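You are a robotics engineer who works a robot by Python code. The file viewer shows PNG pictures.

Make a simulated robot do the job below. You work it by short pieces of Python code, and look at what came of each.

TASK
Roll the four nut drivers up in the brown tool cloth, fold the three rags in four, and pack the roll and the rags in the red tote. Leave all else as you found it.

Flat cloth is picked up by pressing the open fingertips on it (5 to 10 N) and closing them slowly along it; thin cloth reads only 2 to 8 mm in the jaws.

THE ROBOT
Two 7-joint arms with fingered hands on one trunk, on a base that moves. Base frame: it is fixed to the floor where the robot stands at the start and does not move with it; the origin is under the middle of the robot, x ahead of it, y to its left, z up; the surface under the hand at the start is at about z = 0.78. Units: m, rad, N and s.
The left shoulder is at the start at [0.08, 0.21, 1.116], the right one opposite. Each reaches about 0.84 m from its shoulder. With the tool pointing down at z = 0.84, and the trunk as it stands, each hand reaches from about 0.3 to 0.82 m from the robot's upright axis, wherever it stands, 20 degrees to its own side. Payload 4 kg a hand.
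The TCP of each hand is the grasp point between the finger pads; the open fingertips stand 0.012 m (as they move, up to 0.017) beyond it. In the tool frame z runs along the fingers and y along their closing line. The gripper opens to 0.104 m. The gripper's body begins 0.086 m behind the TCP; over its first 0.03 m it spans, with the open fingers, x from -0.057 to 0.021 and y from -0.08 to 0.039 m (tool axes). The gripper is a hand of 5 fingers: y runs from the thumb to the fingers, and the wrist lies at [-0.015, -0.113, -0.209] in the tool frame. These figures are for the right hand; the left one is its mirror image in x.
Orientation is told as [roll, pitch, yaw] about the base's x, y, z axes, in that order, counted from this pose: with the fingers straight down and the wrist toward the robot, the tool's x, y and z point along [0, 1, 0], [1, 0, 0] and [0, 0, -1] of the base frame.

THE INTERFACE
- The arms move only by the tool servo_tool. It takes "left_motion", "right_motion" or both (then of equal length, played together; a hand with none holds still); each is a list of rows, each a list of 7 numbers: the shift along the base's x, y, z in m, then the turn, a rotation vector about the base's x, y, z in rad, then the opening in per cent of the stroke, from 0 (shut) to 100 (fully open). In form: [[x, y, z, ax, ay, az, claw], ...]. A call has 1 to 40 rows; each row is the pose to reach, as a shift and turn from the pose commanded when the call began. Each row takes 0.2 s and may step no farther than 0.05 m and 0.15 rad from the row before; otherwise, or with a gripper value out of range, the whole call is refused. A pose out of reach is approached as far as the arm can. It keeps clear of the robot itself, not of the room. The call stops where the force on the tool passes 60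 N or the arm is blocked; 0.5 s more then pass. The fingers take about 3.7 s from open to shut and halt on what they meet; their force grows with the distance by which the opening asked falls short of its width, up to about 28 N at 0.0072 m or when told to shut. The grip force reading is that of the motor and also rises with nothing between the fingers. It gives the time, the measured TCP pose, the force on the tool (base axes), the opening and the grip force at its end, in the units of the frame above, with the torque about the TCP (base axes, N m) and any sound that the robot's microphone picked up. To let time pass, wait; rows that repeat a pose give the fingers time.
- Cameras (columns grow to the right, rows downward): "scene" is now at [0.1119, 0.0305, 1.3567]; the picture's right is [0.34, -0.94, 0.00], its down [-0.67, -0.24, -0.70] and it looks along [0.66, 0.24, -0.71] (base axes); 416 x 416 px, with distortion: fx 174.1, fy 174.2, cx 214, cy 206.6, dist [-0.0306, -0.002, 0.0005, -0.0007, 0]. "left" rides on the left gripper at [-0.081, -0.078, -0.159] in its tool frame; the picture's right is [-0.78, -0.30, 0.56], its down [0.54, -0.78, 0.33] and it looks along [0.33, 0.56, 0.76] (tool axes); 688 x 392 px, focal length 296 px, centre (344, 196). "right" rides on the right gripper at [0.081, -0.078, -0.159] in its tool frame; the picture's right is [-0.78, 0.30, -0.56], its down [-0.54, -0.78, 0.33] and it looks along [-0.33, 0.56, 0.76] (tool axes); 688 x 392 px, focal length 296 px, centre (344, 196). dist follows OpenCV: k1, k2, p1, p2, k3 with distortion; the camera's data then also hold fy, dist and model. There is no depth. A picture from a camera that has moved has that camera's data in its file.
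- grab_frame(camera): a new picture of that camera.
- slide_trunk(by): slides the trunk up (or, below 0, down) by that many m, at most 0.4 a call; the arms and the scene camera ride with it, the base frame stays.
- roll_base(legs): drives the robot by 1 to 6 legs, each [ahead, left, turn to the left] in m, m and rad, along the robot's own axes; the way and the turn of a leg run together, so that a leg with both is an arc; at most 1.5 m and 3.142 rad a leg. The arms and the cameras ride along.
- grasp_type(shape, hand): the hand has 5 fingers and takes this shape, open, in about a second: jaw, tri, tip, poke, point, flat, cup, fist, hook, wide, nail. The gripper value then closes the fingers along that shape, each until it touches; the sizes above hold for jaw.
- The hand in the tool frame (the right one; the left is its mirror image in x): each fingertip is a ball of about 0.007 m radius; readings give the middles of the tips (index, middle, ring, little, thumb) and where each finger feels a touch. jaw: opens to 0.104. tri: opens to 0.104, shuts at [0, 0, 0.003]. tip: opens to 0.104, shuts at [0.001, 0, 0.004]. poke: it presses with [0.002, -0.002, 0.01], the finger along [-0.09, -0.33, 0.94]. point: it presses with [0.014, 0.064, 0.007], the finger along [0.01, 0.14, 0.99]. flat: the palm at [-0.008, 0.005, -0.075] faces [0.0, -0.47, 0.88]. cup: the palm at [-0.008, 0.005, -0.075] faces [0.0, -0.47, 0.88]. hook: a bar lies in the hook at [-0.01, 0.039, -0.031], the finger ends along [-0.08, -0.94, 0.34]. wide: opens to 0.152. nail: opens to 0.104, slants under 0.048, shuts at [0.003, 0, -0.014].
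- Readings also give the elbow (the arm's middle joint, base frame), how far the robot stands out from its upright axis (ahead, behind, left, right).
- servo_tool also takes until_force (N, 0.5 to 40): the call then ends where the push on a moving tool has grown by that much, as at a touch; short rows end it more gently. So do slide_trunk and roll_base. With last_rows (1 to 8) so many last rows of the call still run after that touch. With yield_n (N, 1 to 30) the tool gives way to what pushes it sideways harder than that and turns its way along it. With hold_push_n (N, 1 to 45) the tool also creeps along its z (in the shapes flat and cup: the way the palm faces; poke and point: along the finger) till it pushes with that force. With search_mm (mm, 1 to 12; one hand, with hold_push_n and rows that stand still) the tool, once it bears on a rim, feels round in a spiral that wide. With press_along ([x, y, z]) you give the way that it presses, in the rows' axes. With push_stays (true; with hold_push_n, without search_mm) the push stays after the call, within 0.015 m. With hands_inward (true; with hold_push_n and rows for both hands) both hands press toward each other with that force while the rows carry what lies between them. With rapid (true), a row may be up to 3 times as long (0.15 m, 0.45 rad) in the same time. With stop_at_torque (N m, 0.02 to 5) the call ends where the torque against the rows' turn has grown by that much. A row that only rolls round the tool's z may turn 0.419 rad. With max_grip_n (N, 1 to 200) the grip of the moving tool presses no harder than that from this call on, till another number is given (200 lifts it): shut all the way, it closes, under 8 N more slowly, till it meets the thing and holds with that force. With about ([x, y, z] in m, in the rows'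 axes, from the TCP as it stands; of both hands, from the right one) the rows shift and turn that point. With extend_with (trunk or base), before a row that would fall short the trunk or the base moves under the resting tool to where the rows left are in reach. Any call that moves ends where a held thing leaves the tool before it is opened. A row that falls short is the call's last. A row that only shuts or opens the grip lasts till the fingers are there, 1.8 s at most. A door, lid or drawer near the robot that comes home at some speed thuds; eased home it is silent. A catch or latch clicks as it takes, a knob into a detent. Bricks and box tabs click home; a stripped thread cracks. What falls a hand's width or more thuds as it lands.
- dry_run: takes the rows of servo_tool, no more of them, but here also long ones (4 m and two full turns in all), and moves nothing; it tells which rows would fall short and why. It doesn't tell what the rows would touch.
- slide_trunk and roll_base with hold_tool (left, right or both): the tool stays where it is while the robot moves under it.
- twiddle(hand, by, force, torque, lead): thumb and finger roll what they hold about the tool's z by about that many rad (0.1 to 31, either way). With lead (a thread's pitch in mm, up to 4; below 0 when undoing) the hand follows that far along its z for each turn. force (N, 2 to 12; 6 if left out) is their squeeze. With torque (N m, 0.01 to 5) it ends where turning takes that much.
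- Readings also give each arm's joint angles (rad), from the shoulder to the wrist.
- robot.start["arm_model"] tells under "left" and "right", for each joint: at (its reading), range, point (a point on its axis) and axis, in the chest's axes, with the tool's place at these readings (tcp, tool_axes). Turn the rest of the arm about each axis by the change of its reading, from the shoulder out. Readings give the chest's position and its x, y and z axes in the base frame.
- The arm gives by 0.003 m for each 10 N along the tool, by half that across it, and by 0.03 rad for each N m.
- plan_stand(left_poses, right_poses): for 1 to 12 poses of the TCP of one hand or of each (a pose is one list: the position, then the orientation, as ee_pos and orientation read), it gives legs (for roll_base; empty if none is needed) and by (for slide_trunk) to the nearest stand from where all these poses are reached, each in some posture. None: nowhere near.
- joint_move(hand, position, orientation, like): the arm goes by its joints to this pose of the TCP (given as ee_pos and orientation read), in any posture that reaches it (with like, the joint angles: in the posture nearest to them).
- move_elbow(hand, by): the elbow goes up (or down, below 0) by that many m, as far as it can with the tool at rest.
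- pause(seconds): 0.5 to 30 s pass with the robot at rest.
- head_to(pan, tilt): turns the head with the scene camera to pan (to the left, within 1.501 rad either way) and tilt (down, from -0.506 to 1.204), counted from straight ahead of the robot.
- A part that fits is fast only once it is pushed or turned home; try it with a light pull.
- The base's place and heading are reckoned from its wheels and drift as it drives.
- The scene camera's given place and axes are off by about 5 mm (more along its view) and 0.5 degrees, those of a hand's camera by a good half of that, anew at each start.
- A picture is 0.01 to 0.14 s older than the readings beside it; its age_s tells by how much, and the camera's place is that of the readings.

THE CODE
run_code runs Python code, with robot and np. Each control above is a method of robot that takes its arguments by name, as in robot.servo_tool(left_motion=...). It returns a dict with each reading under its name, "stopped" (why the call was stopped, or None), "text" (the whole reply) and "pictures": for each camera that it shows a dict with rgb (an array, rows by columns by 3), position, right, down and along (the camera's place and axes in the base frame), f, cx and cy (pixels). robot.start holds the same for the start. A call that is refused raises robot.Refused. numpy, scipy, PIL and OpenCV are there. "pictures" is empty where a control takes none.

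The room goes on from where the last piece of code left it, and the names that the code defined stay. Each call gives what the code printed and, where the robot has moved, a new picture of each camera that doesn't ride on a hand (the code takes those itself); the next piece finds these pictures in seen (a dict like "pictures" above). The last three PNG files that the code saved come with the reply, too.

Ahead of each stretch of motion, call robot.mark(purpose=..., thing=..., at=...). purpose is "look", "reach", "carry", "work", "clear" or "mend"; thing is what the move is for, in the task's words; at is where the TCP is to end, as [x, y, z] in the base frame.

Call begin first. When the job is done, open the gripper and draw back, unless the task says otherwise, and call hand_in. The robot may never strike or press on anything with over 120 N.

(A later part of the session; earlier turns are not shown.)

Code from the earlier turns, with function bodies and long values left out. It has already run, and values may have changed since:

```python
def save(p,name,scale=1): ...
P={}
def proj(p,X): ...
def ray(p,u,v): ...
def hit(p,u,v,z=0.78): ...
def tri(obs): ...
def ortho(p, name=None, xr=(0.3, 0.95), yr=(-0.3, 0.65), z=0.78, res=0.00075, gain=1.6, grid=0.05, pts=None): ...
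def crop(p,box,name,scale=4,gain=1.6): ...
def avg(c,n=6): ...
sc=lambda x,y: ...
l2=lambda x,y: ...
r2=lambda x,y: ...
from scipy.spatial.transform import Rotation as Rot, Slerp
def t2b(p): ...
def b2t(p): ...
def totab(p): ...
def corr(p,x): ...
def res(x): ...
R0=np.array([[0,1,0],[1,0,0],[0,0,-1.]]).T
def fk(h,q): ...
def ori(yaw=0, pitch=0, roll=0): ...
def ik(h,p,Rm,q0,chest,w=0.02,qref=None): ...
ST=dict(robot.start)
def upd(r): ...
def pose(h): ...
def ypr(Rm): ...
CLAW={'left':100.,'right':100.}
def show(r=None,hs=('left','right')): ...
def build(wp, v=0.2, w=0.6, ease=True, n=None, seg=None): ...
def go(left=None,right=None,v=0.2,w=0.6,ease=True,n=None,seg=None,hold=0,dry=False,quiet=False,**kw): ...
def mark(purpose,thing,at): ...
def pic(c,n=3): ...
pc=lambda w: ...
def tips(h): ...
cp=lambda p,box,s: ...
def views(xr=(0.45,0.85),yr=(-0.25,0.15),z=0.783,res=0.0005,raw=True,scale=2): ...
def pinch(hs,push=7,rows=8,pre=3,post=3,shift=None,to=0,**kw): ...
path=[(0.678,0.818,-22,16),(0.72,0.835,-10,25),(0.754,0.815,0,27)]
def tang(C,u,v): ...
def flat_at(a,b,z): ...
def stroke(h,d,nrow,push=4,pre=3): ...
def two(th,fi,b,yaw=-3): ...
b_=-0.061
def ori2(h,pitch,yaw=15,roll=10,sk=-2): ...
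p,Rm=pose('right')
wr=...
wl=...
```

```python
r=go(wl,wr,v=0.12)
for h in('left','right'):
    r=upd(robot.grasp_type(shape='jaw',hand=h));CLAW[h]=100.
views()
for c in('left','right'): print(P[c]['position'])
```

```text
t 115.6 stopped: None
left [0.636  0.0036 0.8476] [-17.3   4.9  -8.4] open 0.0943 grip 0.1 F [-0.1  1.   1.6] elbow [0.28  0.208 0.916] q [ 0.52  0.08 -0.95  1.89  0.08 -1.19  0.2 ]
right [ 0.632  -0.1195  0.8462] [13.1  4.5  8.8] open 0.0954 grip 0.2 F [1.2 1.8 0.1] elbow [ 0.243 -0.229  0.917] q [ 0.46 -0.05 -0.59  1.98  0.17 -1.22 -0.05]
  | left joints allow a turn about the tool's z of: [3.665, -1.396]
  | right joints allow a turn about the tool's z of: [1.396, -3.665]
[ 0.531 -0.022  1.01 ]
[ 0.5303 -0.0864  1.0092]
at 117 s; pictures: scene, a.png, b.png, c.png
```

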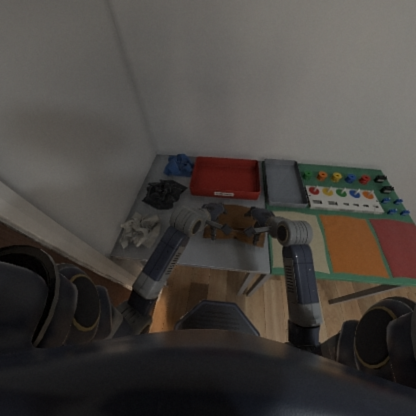

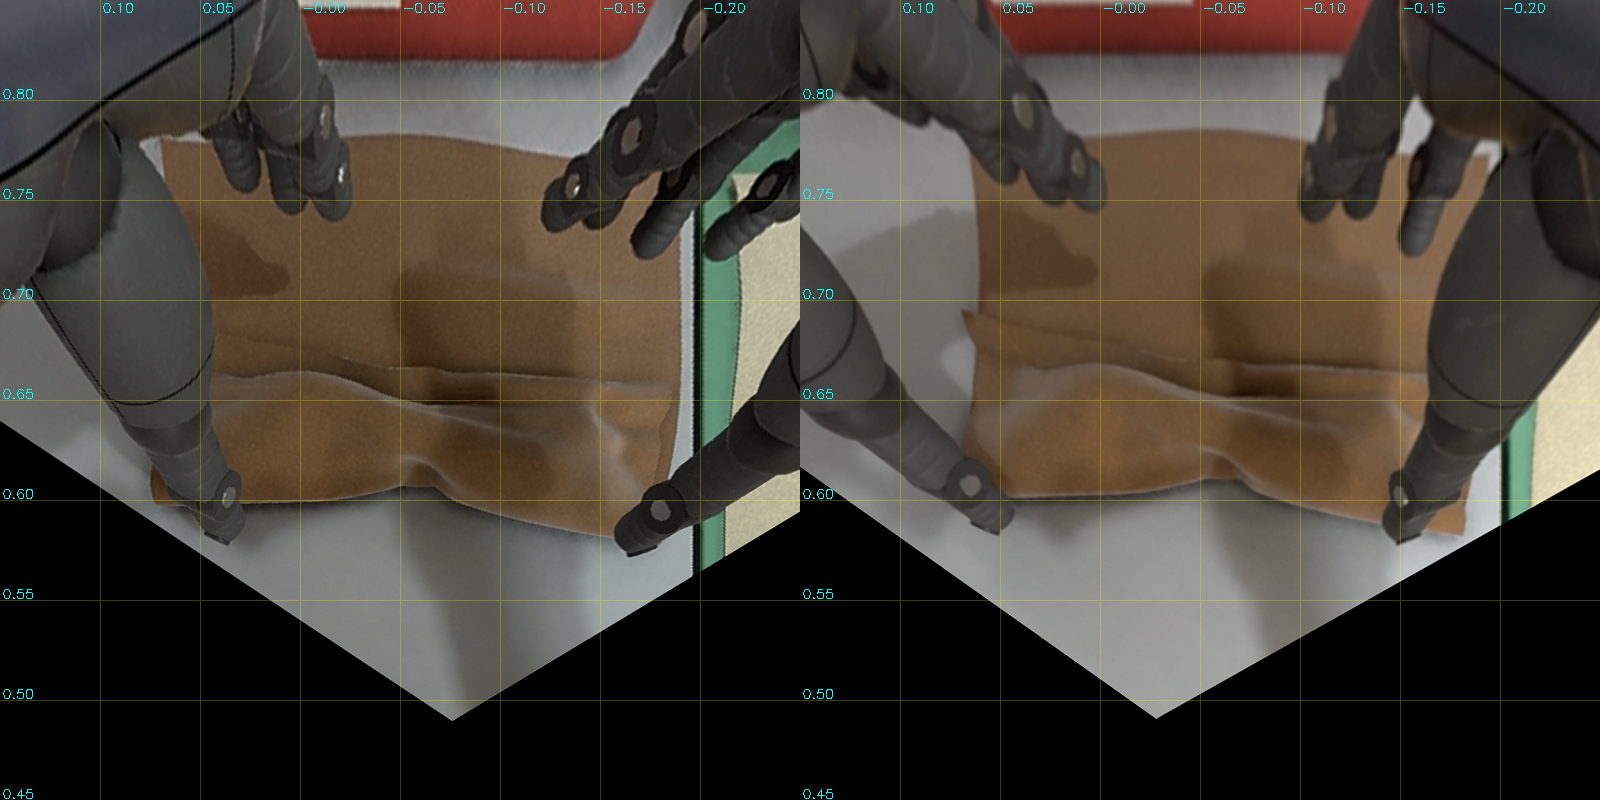

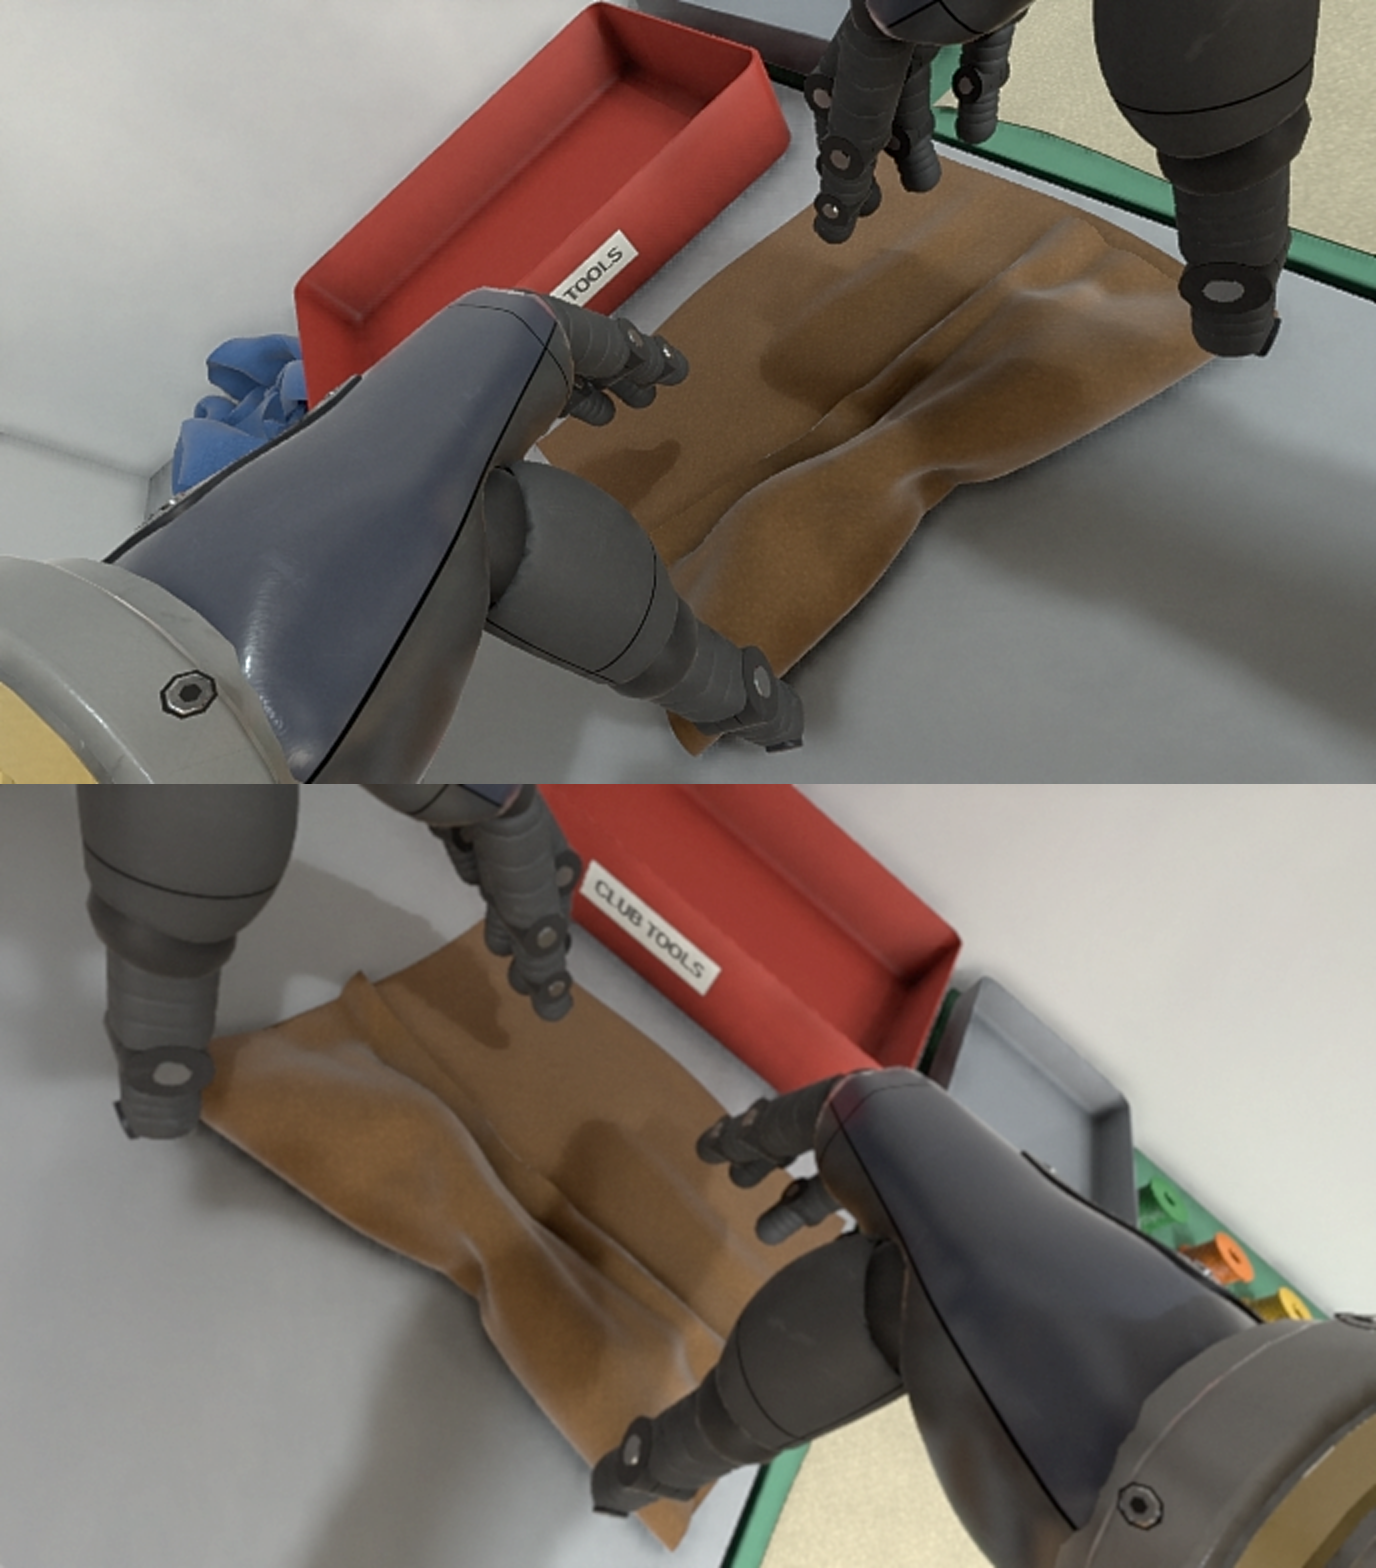

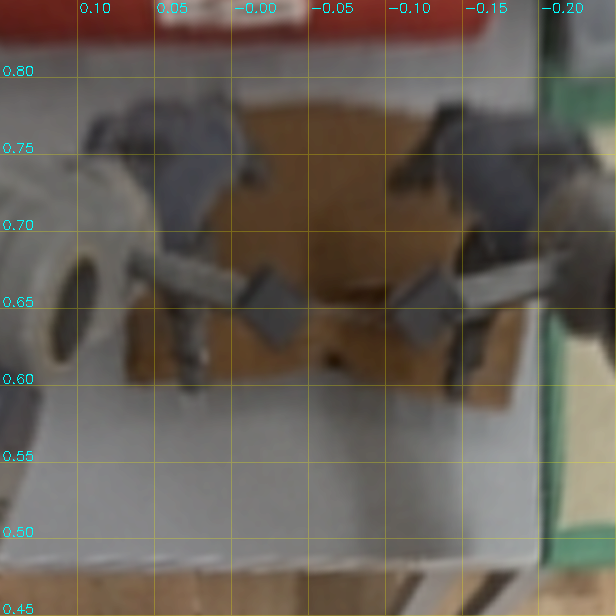

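```python
BB={'left':0.002,'right':-0.118}
def two2(h,th,fi,off=0.0,**kw):
    th=np.array(th);fi=np.array(fi);d=fi-th;D=np.linalg.norm(d);pt=np.degrees(np.arctan2(d[1],d[0]))
    Rm=ori2(h,pt,**kw);m=(th+fi)/2+[off,0]
    return (np.array([m[0],BB[h],m[1]])-Rm@np.array([0,0,0.0045]),Rm,float(np.clip(pc(D/0.966-0.015),0,100)))
mark('work','brown tool cloth',[0.633,-0.118,0.797])
wl=[two2('left',(0.585,0.82),(0.671,0.82)),two2('left',(0.586,0.7925),(0.670,0.7925))]
wr=[two2('right',(0.575,0.82),(0.663,0.82)),two2('right',(0.576,0.7925),(0.662,0.7925))]
r=go(wl,wr,v=np.array([0.06,0.035]))
print(tips('left'),tips('right'))
wl=[two2('left',(0.617,0.7925),(0.657,0.7925))];wr=[two2('right',(0.611,0.7925),(0.651,0.7925))]
r=go(wl,wr,seg=[1.8],ease=False,hold=2,max_grip_n=8)
print(tips('left'),tips('right'))
views()
```

```text
t 119.9 stopped: None
left [0.6282 0.0022 0.7972] [-16.7   0.2 -10.4] open 0.0728 grip 0.1 F [-1.9 -1.2  1.4] elbow [0.268 0.201 0.916] q [ 0.52  0.04 -0.93  1.77  0.11 -1.12  0.17]
right [ 0.619  -0.1185  0.7964] [13.1  0.4  9.9] open 0.0763 grip 0.1 F [0.8 2.3 1.4] elbow [ 0.229 -0.221  0.919] q [ 0.46 -0.11 -0.57  1.87  0.18 -1.14 -0.1 ]
  | left joints allow a turn about the tool's z of: [3.491, -1.571]
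  | right joints allow a turn about the tool's z of: [1.571, -3.491]
[[ 0.6679 -0.0167  0.7939]
 [ 0.6722 -0.0001  0.792 ]
 [ 0.6776  0.0167  0.7923]
 [ 0.6851  0.0327  0.8027]
 [ 0.5858  0.0142  0.7941]] [[ 0.6603 -0.1022  0.7942]
 [ 0.6645 -0.1184  0.791 ]
 [ 0.669  -0.1344  0.7919]
 [ 0.673  -0.1507  0.8019]
 [ 0.5748 -0.1283  0.7928]]
t 122.6 stopped: None
left [0.639  0.0039 0.8012] [-16.9   0.3  -9.8] open 0.036 grip 5.4 F [0.4 0.1 7.7] elbow [0.285 0.21  0.916] q [ 0.5   0.1  -0.93  1.74  0.13 -1.13  0.2 ]
right [ 0.6317 -0.1188  0.8009] [13.   0.2  9.9] open 0.0415 grip 4.8 F [0.  0.6 6.1] elbow [ 0.246 -0.23   0.917] q [ 0.45 -0.04 -0.58  1.83  0.19 -1.16 -0.06]
  | left_mean force: [-1.29, -0.25, 5.67]
  | right_mean force: [-0.55, 0.92, 4.57]
  | right_touch: [[0.006, 0.0235, 0.011], [-0.0071, 0.0225, 0.0103], -, -, -]
  | left joints allow a turn about the tool's z of: [3.491, -1.571]
  | right joints allow a turn about the tool's z of: [1.571, -3.491]
[[ 0.6604 -0.0088  0.7995]
 [ 0.663   0.0069  0.7962]
 [ 0.6637  0.0235  0.7971]
 [ 0.6705  0.0412  0.8056]
 [ 0.6107  0.0113  0.7987]] [[ 0.6528 -0.1073  0.7983]
 [ 0.6575 -0.1231  0.7954]
 [ 0.6566 -0.1405  0.7968]
 [ 0.6837 -0.1507  0.806 ]
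 [ 0.5993 -0.1244  0.7982]]
at 123 s; pictures: scene, a.png, b.png, c.png
```

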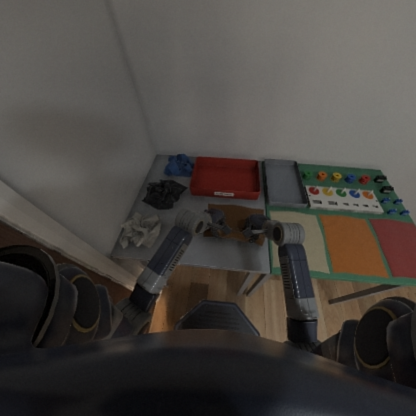

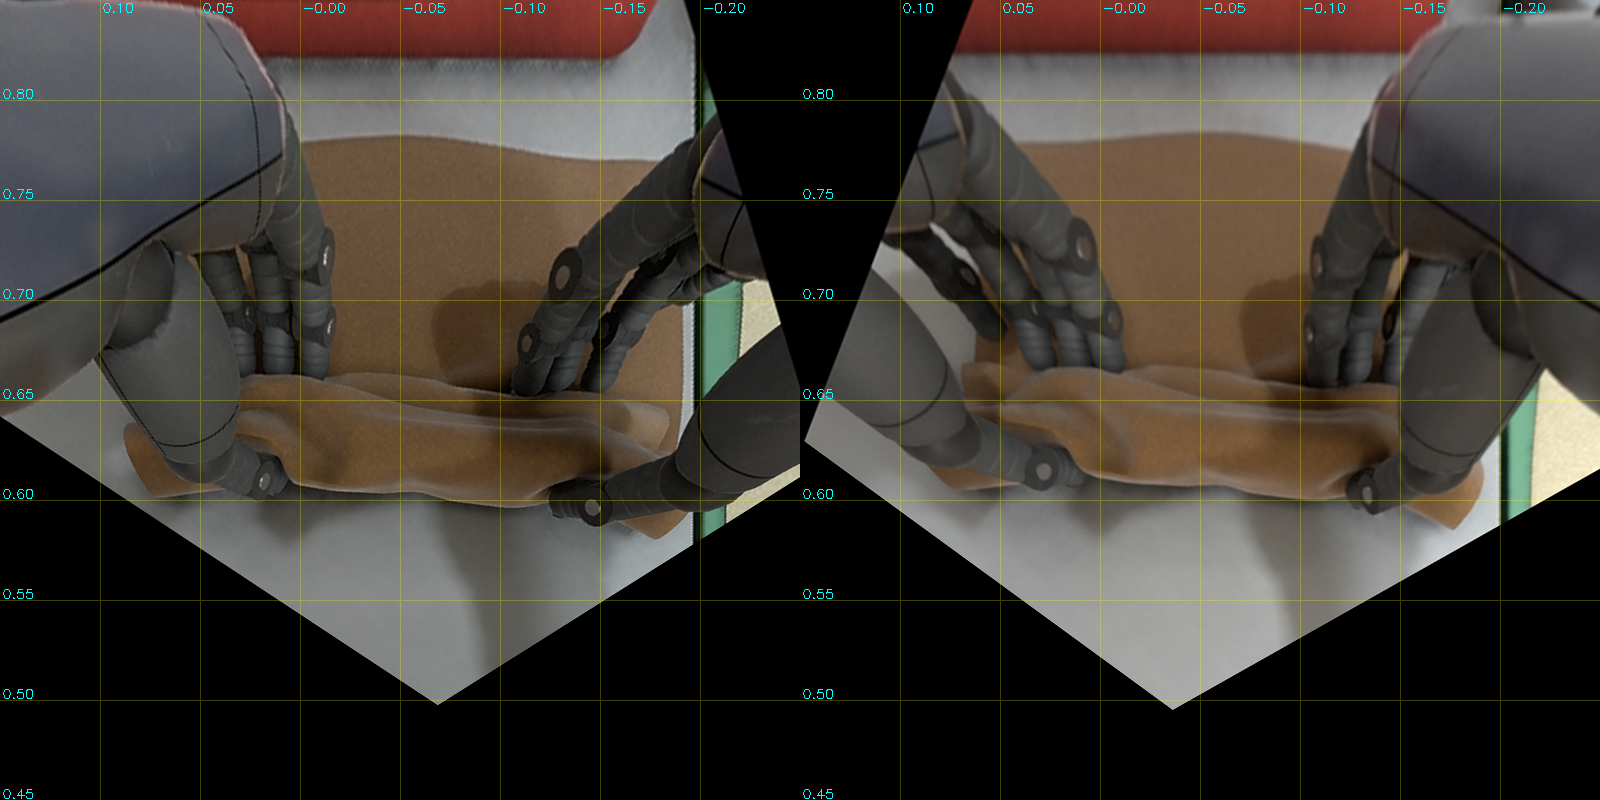

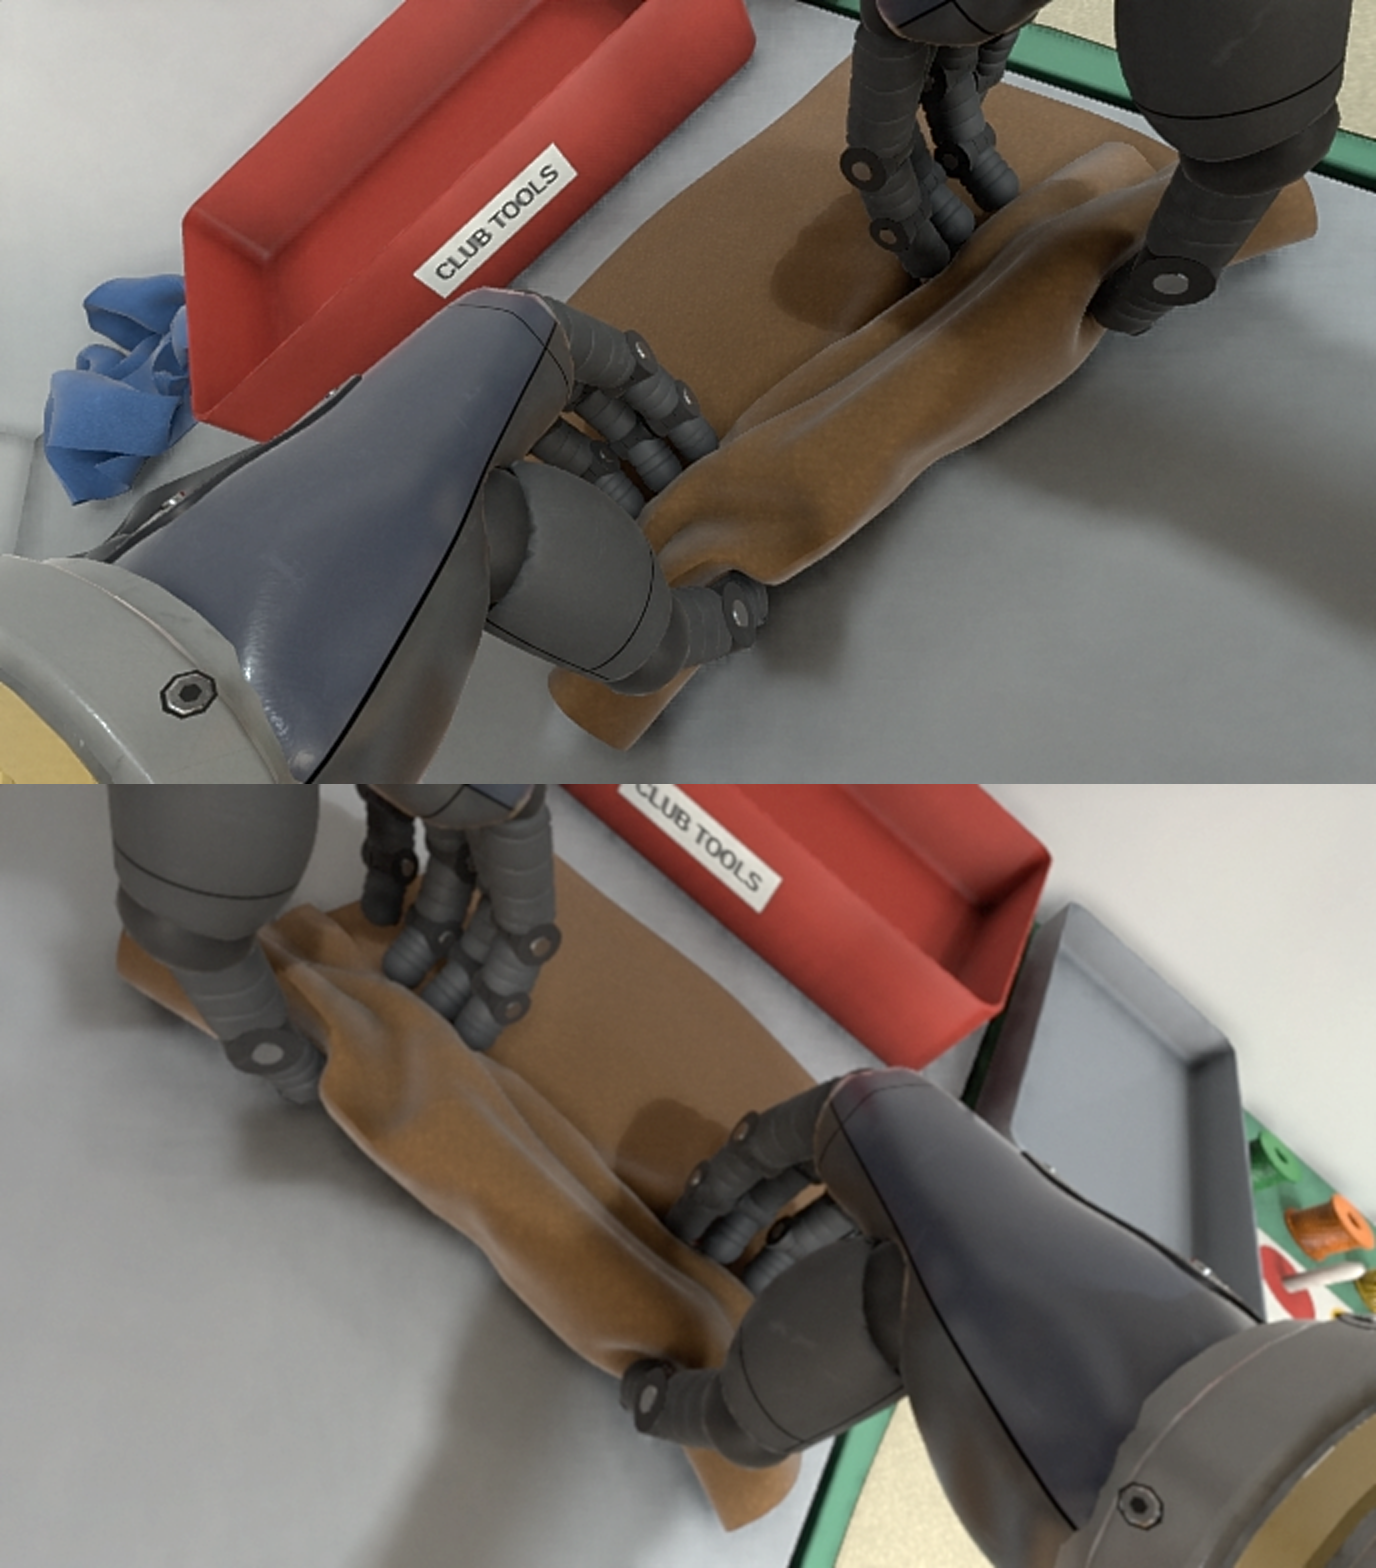

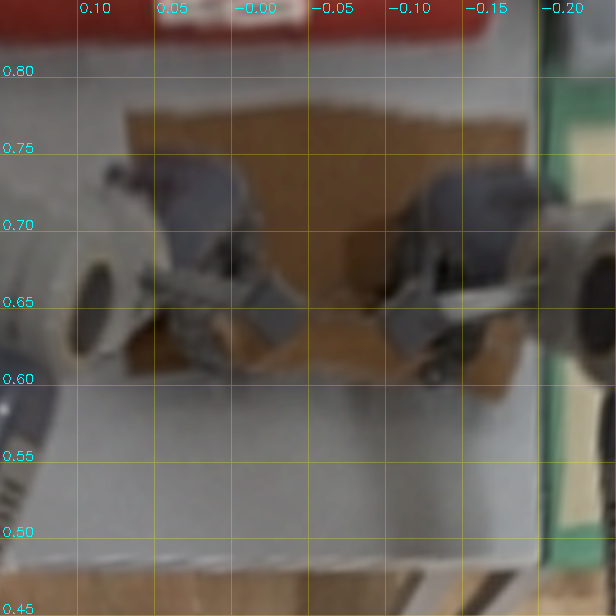

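```python
mark('mend','brown tool cloth',[0.745,-0.16,0.797])
pl,Rl=pose('left');pr,Rr=pose('right')
o3=lambda h,pt=0:ori2(h,pt,yaw=11,roll=2)
wl=[(pl+[0,0,0.002],None,50),(pl+[0.005,0.003,0.04],None,50),([0.73,0.04,0.835],o3('left'),30),([0.752,0.043,0.803],o3('left'),25)]
wr=[(pr+[0,0,0.002],None,54),(pr+[0.005,-0.003,0.04],None,54),([0.723,-0.157,0.835],o3('right'),30),([0.744,-0.160,0.803],o3('right'),25)]
r=go(wl,wr,v=np.array([0.05,0.08,0.12,0.07]))
print(tips('left'),tips('right'))
views()
```

```text
t 127.6 stopped: None
left [0.7504 0.0424 0.7984] [-13.1  -0.6  -1.8] open 0.0273 grip 0.0 F [-1.  -0.8  2.3] elbow [0.395 0.245 0.946] q [ 0.34  0.5  -0.88  1.4   0.2  -1.11  0.35]
right [ 0.7438 -0.1601  0.7994] [ 8.7 -0.4  2.1] open 0.0273 grip 0.0 F [-0.1 -0.2  2.2] elbow [ 0.354 -0.272  0.928] q [ 0.35  0.34 -0.58  1.49  0.16 -1.14  0.11]
  | left joints allow a turn about the tool's z of: [1.92, -2.094]
  | right joints allow a turn about the tool's z of: [2.443, -2.269]
[[0.7681 0.0321 0.7948]
 [0.7727 0.0479 0.7942]
 [0.7774 0.0637 0.7968]
 [0.7834 0.0778 0.8091]
 [0.7306 0.0468 0.7948]] [[ 0.7616 -0.1515  0.7954]
 [ 0.7667 -0.1685  0.7962]
 [ 0.7692 -0.1832  0.7976]
 [ 0.7729 -0.2002  0.8091]
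 [ 0.7239 -0.1631  0.7977]]
at 128 s; pictures: scene, a.png, b.png, c.png
```

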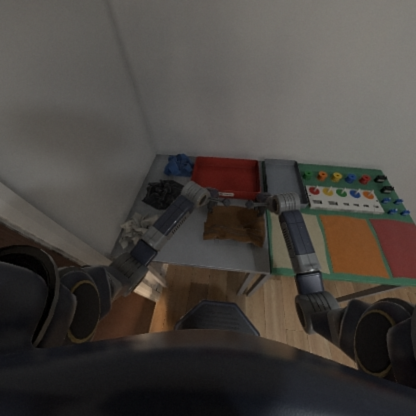

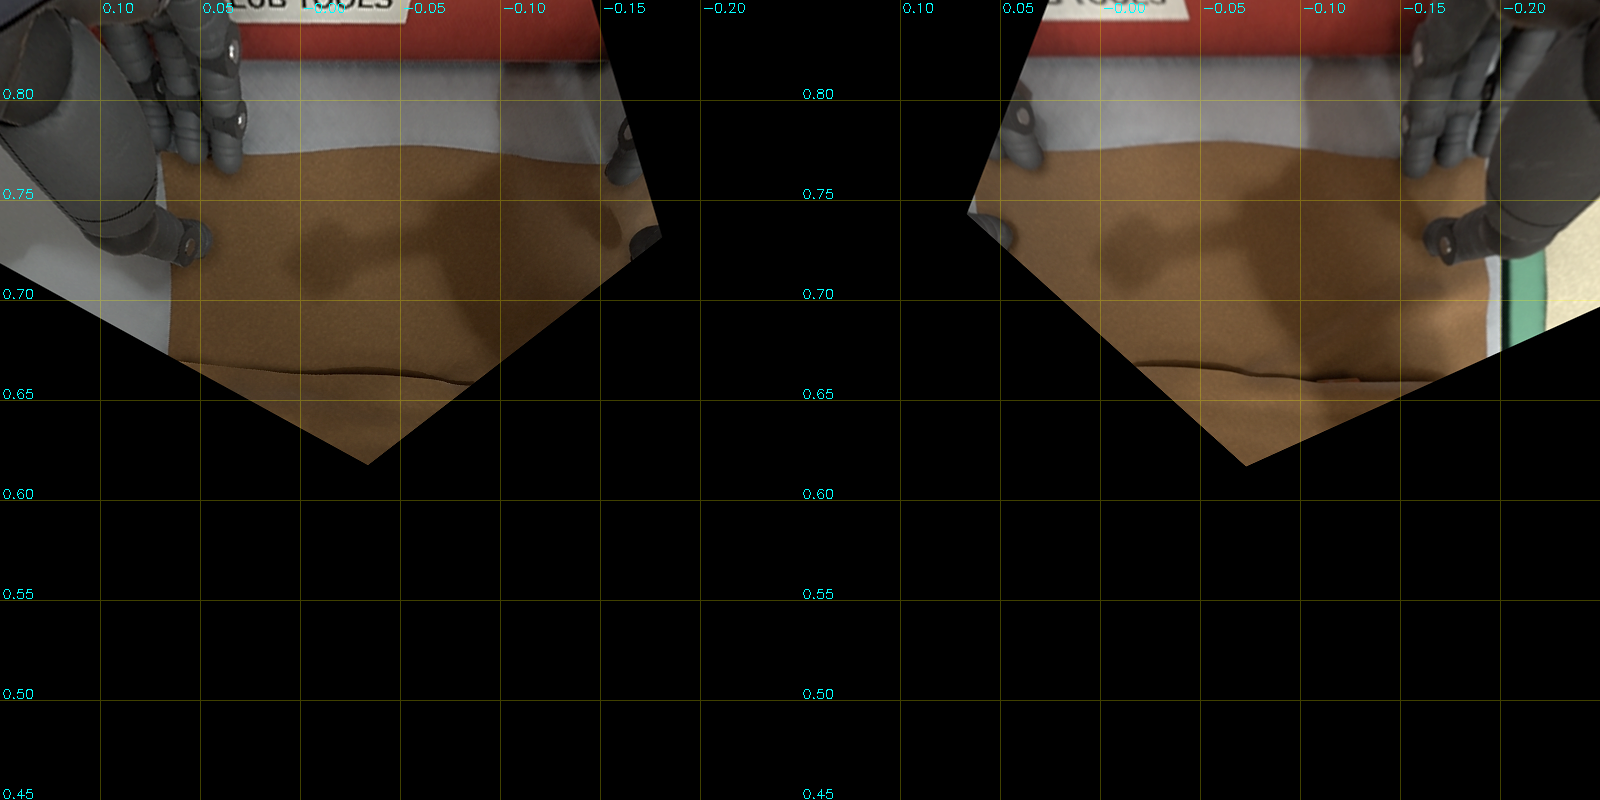

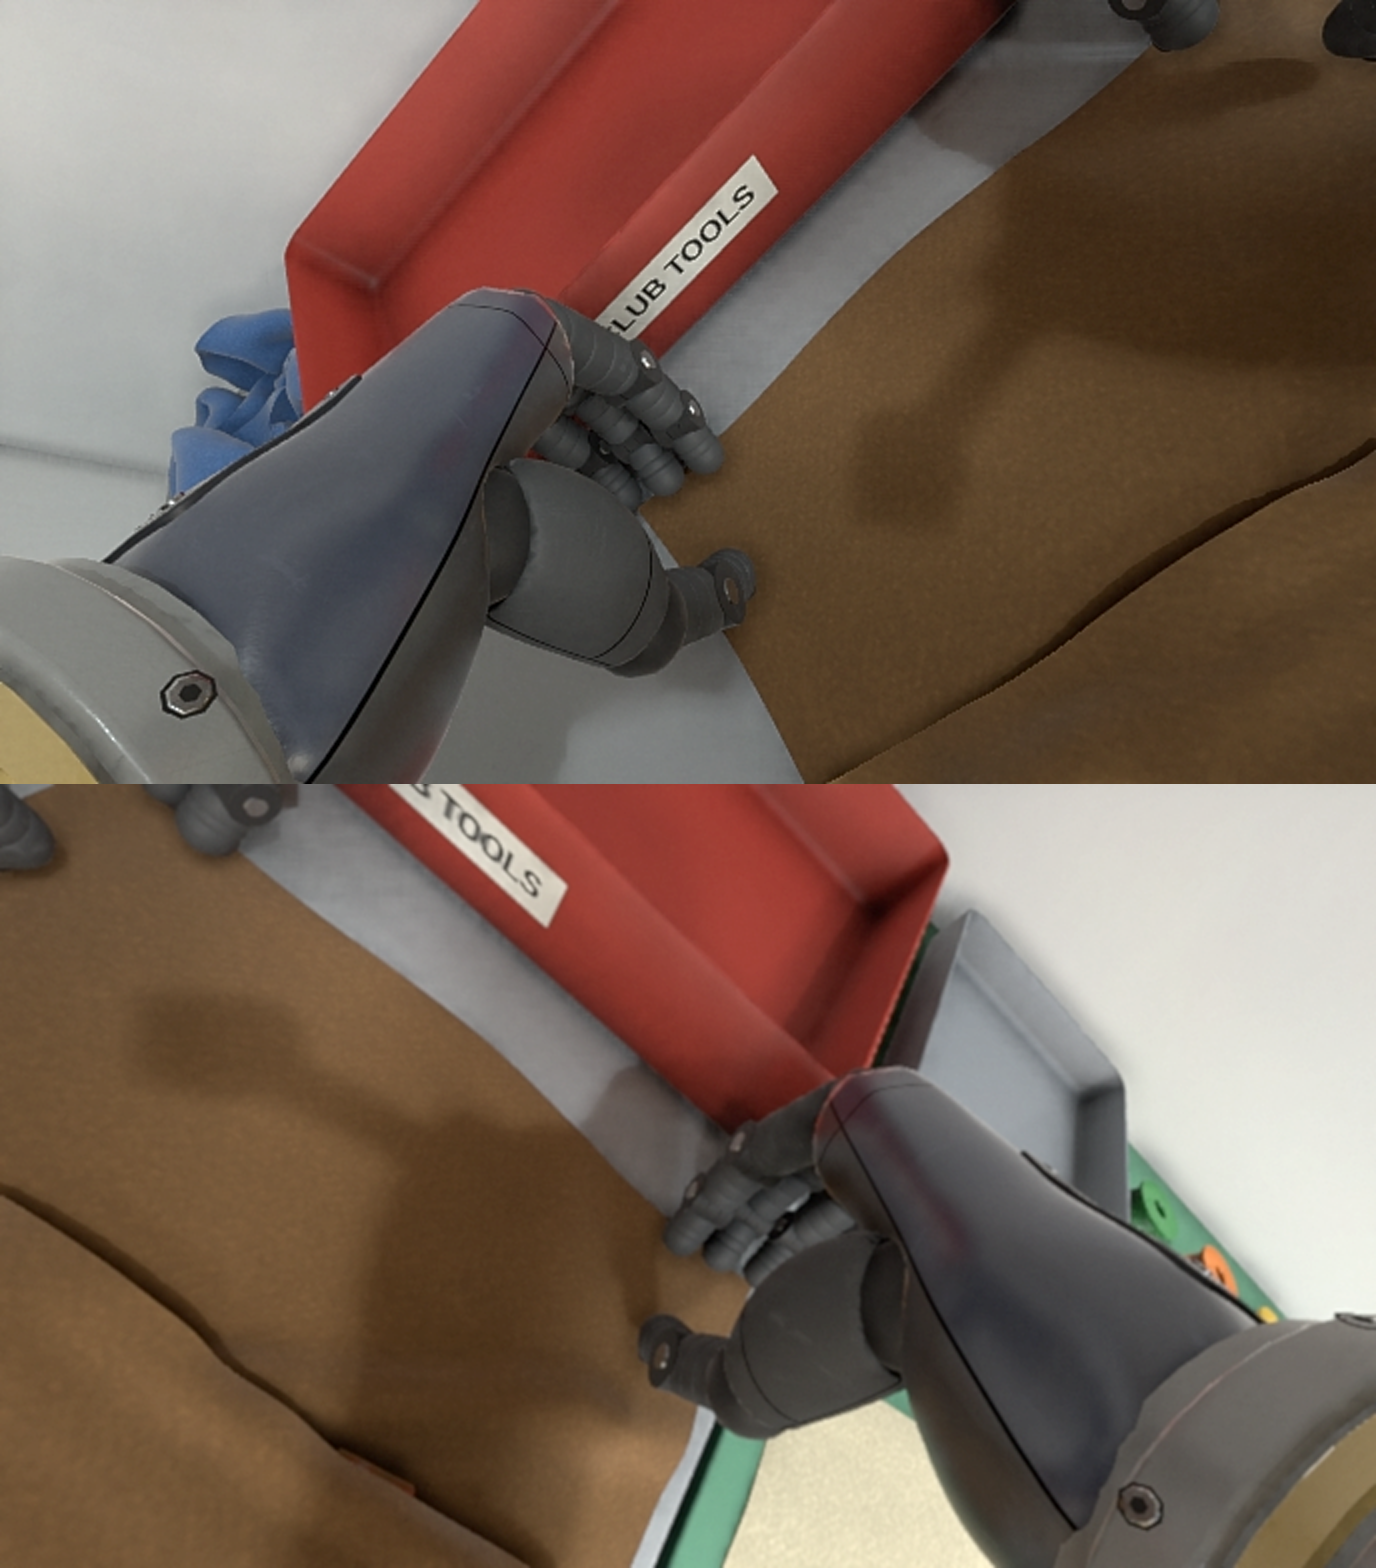

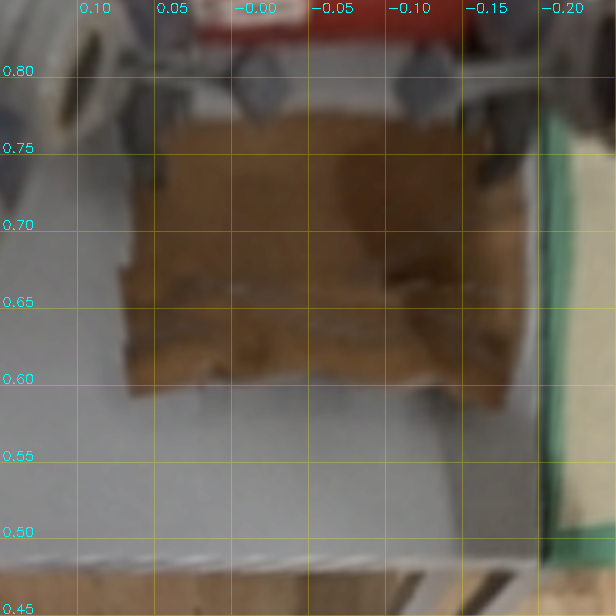

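```python
go([([0.7485,0.0424,0.7945],None,25)],[([0.7438,-0.160,0.7945],None,25)],n=1,quiet=True)
r=pinch(('left','right'),shift={'left':[-0.008,0,0],'right':[-0.008,0,0]},max_grip_n=25)
assert 0.001<ST['left_opening']<0.012 and 0.001<ST['right_opening']<0.012
mark('work','brown tool cloth',[0.655,-0.16,0.87])
path=[(0.732,0.815,0),(0.705,0.85,3),(0.665,0.872,6)]
r=go([([a+0.003,0.044,z],o3('left',pt),0) for a,z,pt in path],[([a-0.003,-0.161,z],o3('right',pt),0) for a,z,pt in path],v=0.06)
views()
```

```text
t 130.0 stopped: stopped in row 6 (left hand): the held thing left the tool; the commanded pose is now the measured one
left [0.7471 0.0418 0.7912] [-13.1  -0.6  -1.8] open 0.0119 grip 20.8 F [-0.5 -1.6  2.5] elbow [0.391 0.244 0.943] q [ 0.34  0.48 -0.88  1.4   0.19 -1.09  0.35]
right [ 0.7415 -0.1604  0.7906] [ 8.7 -0.4  2.1] open 0.0122 grip 22.9 F [0.1 2.1 2.7] elbow [ 0.35  -0.271  0.926] q [ 0.35  0.33 -0.58  1.48  0.16 -1.12  0.1 ]
  | left joints allow a turn about the tool's z of: [1.92, -2.094]
  | right joints allow a turn about the tool's z of: [2.443, -2.094]
  | stopped in row 6 (left hand): the held thing left the tool; the commanded pose is now the measured one
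Traceback (most recent call last):
  File "code43", line 4, in <module>
    assert 0.001<ST['left_opening']<0.012 and 0.001<ST['right_opening']<0.012
           ^^^^^^^^^^^^^^^^^^^^^^^^^^^^^^^^^^^^^^^^^^^^^^^^^^^^^^^^^^^^^^^^^^
AssertionError
at 130 s; pictures: scene
```

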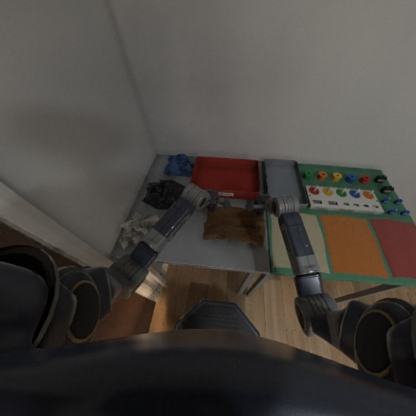

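```python
CLAW['left']=CLAW['right']=12.
r=pinch(('left','right'),pre=0,rows=4,post=3,shift={'left':[-0.003,0,0],'right':[-0.003,0,0]},max_grip_n=25)
views()
```

```text
t 132.1 stopped: stopped in row 1 (right hand): the held thing left the tool; the commanded pose is now the measured one
left [0.7471 0.0413 0.7919] [-13.1  -0.5  -1.8] open 0.0072 grip 22.1 F [-1.2  0.2  3.2] elbow [0.391 0.244 0.943] q [ 0.34  0.48 -0.88  1.4   0.19 -1.09  0.35]
right [ 0.7419 -0.1605  0.7909] [ 8.7 -0.4  2.1] open 0.0078 grip 19.5 F [1.  0.7 2.5] elbow [ 0.35  -0.271  0.926] q [ 0.35  0.33 -0.57  1.48  0.16 -1.12  0.1 ]
  | left joints allow a turn about the tool's z of: [1.92, -2.094]
  | right joints allow a turn about the tool's z of: [2.443, -2.269]
  | stopped in row 1 (right hand): the held thing left the tool; the commanded pose is now the measured one
at 133 s; pictures: scene, a.png, b.png, c.png
```

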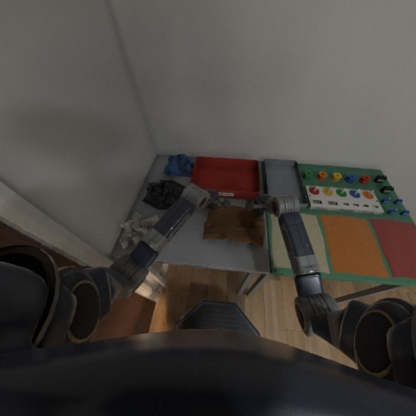

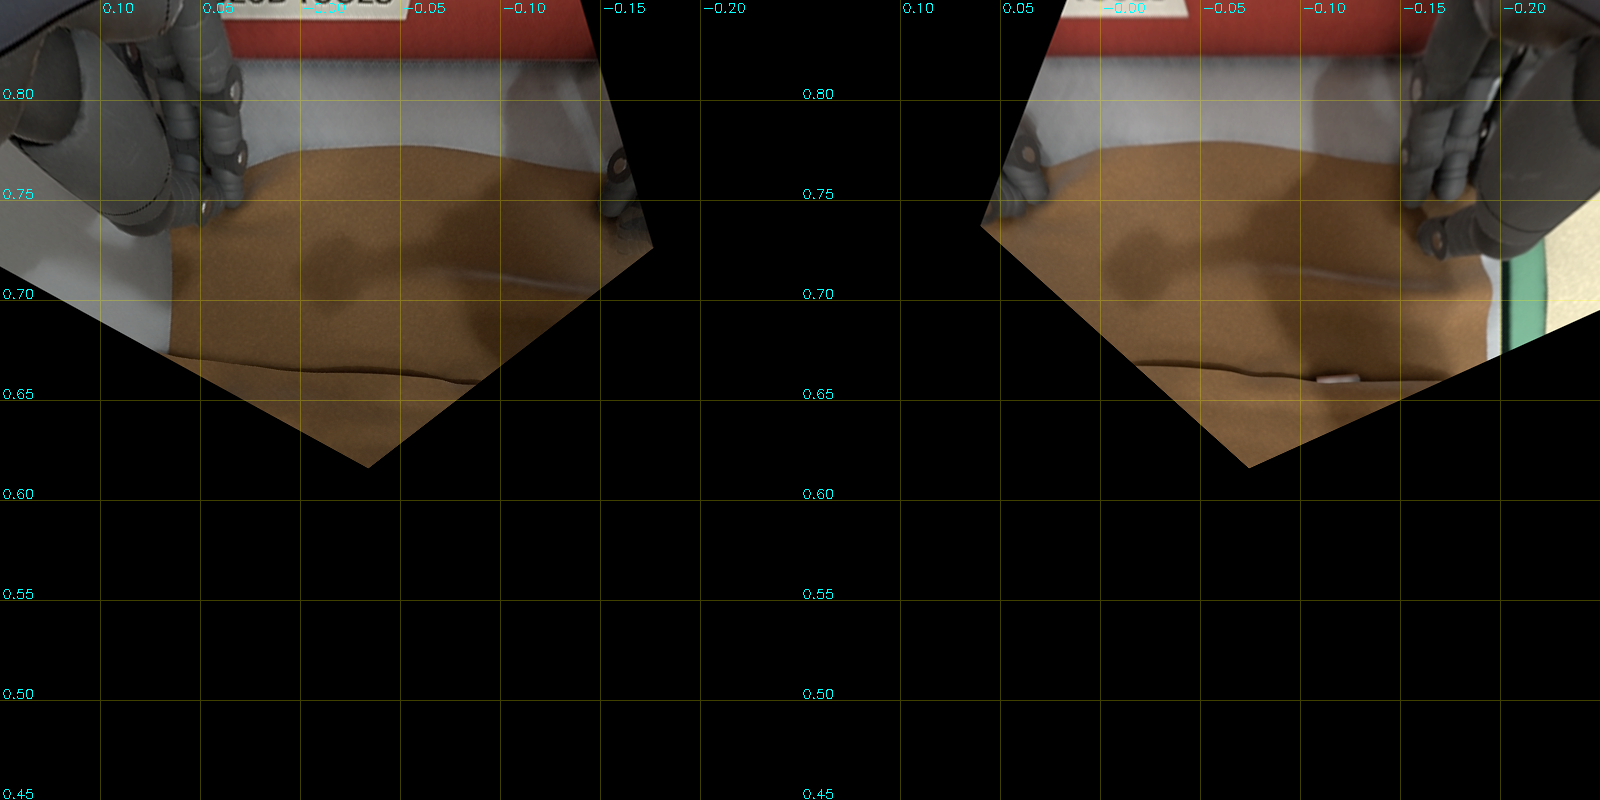

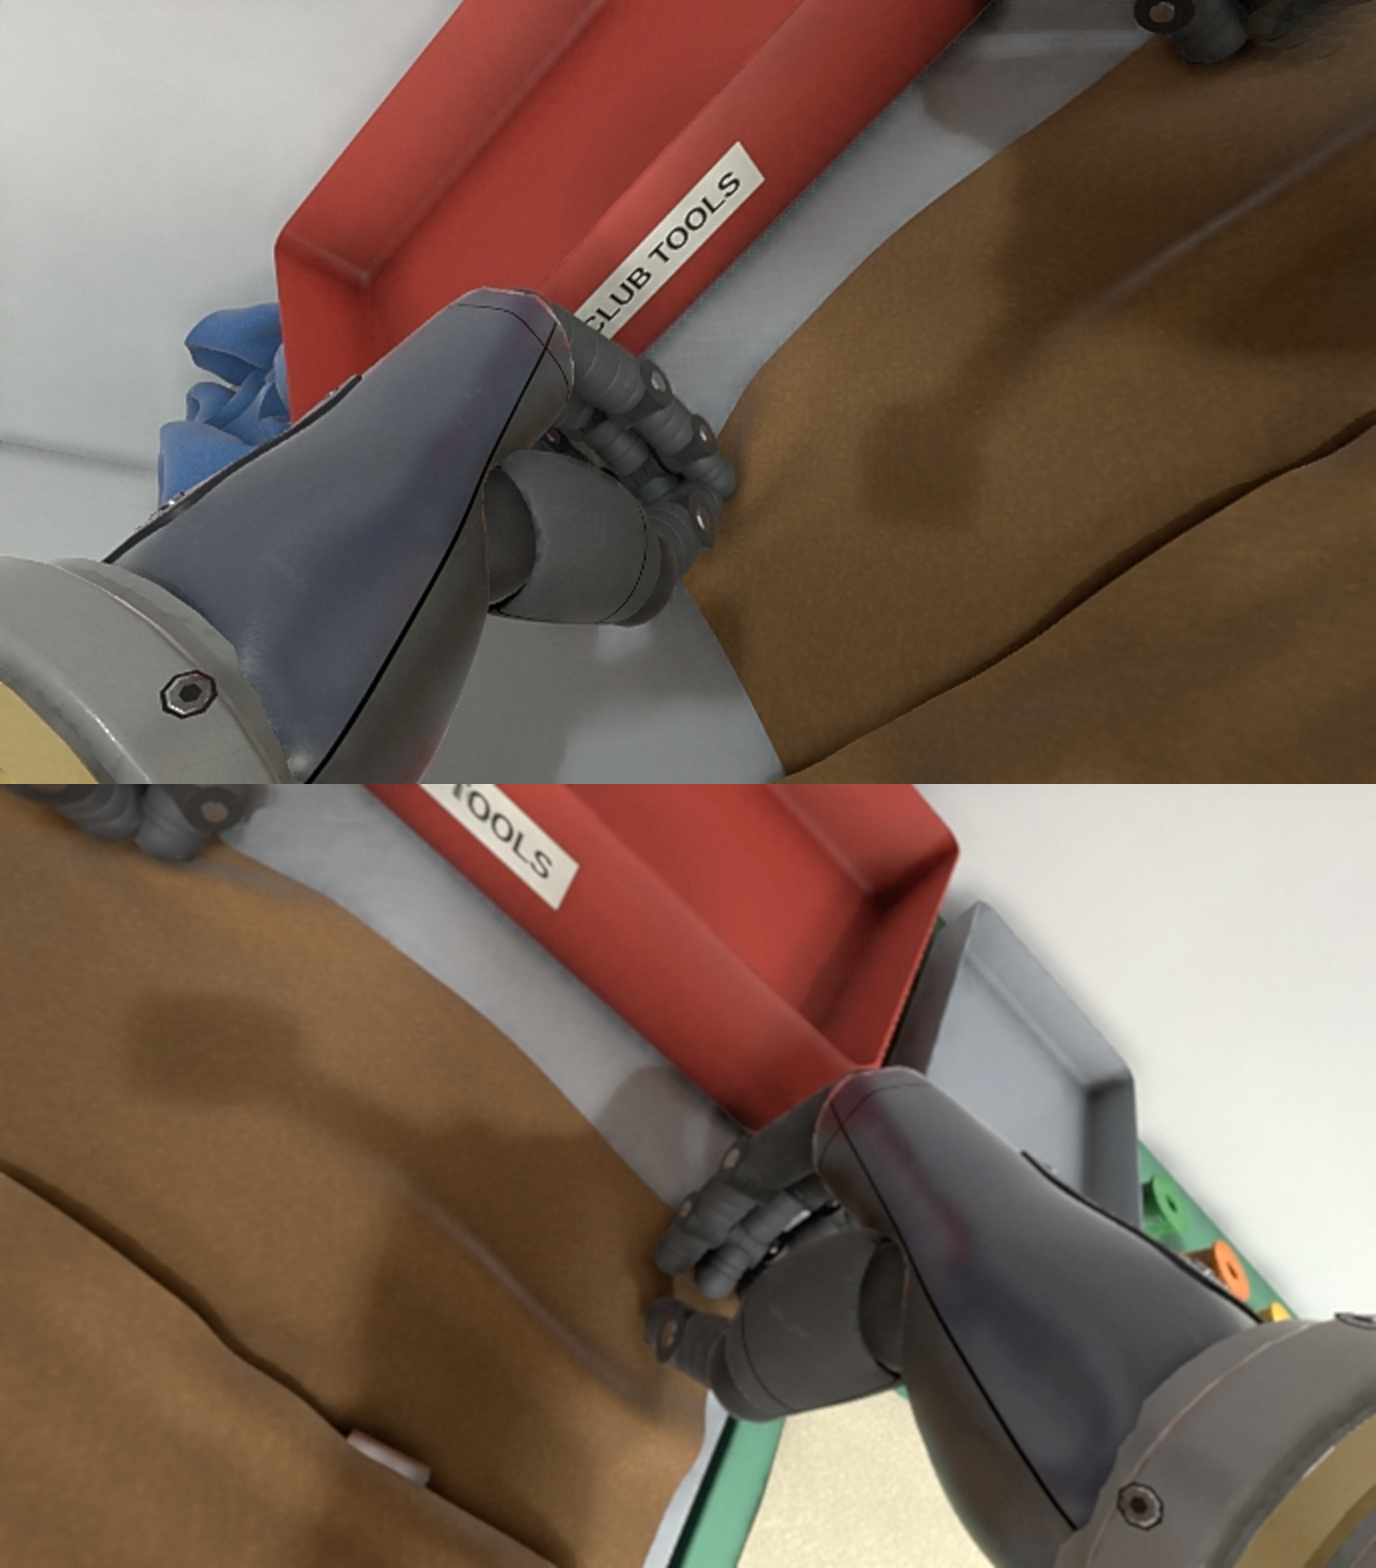

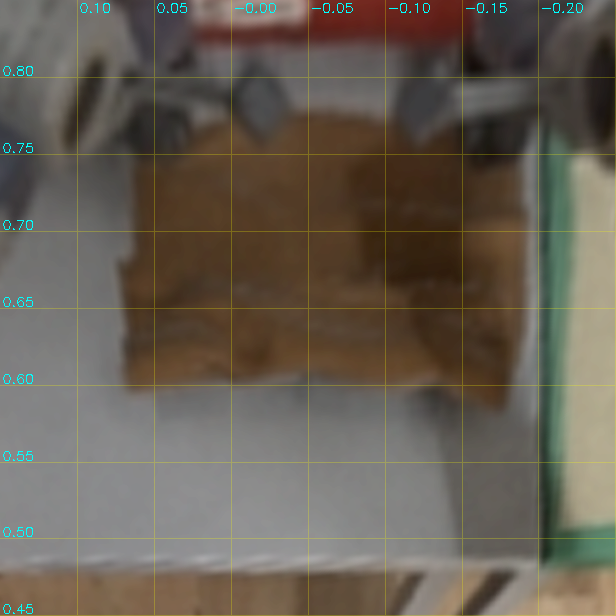

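```python
mark('mend','brown tool cloth',[0.74,-0.16,0.795])
pl,Rl=pose('left');pr,Rr=pose('right');CLAW['left']=CLAW['right']=8.
wl=[(pl+[0,0,0.008],None,20),([0.72,0.047,0.835],ori(-10,3),50)]
wr=[(pr+[0,0,0.008],None,20),([0.715,-0.164,0.835],ori(8,3),50)]
r=go(wl,wr,v=0.07)
for h in('left','right'):
    r=upd(robot.grasp_type(shape='tri',hand=h));CLAW[h]=100.
views()
```

```text
t 135.0 stopped: None
left [0.7204 0.047  0.8344] [-10.    3.3   0.2] open 0.0508 grip 0.0 F [-0.4 -0.1 -0.5] elbow [0.363 0.238 0.932] q [ 0.38  0.38 -0.89  1.64  0.04 -1.21  0.4 ]
right [ 0.7151 -0.1648  0.8348] [ 7.9  3.2 -0.1] open 0.0502 grip 0.0 F [ 0.6  1.3 -0.3] elbow [ 0.323 -0.262  0.92 ] q [ 0.38  0.23 -0.57  1.72  0.07 -1.21  0.09]
  | left joints allow a turn about the tool's z of: [3.316, -2.793]
  | right joints allow a turn about the tool's z of: [3.142, -3.316]
at 137 s; pictures: scene, a.png, b.png, c.png
```

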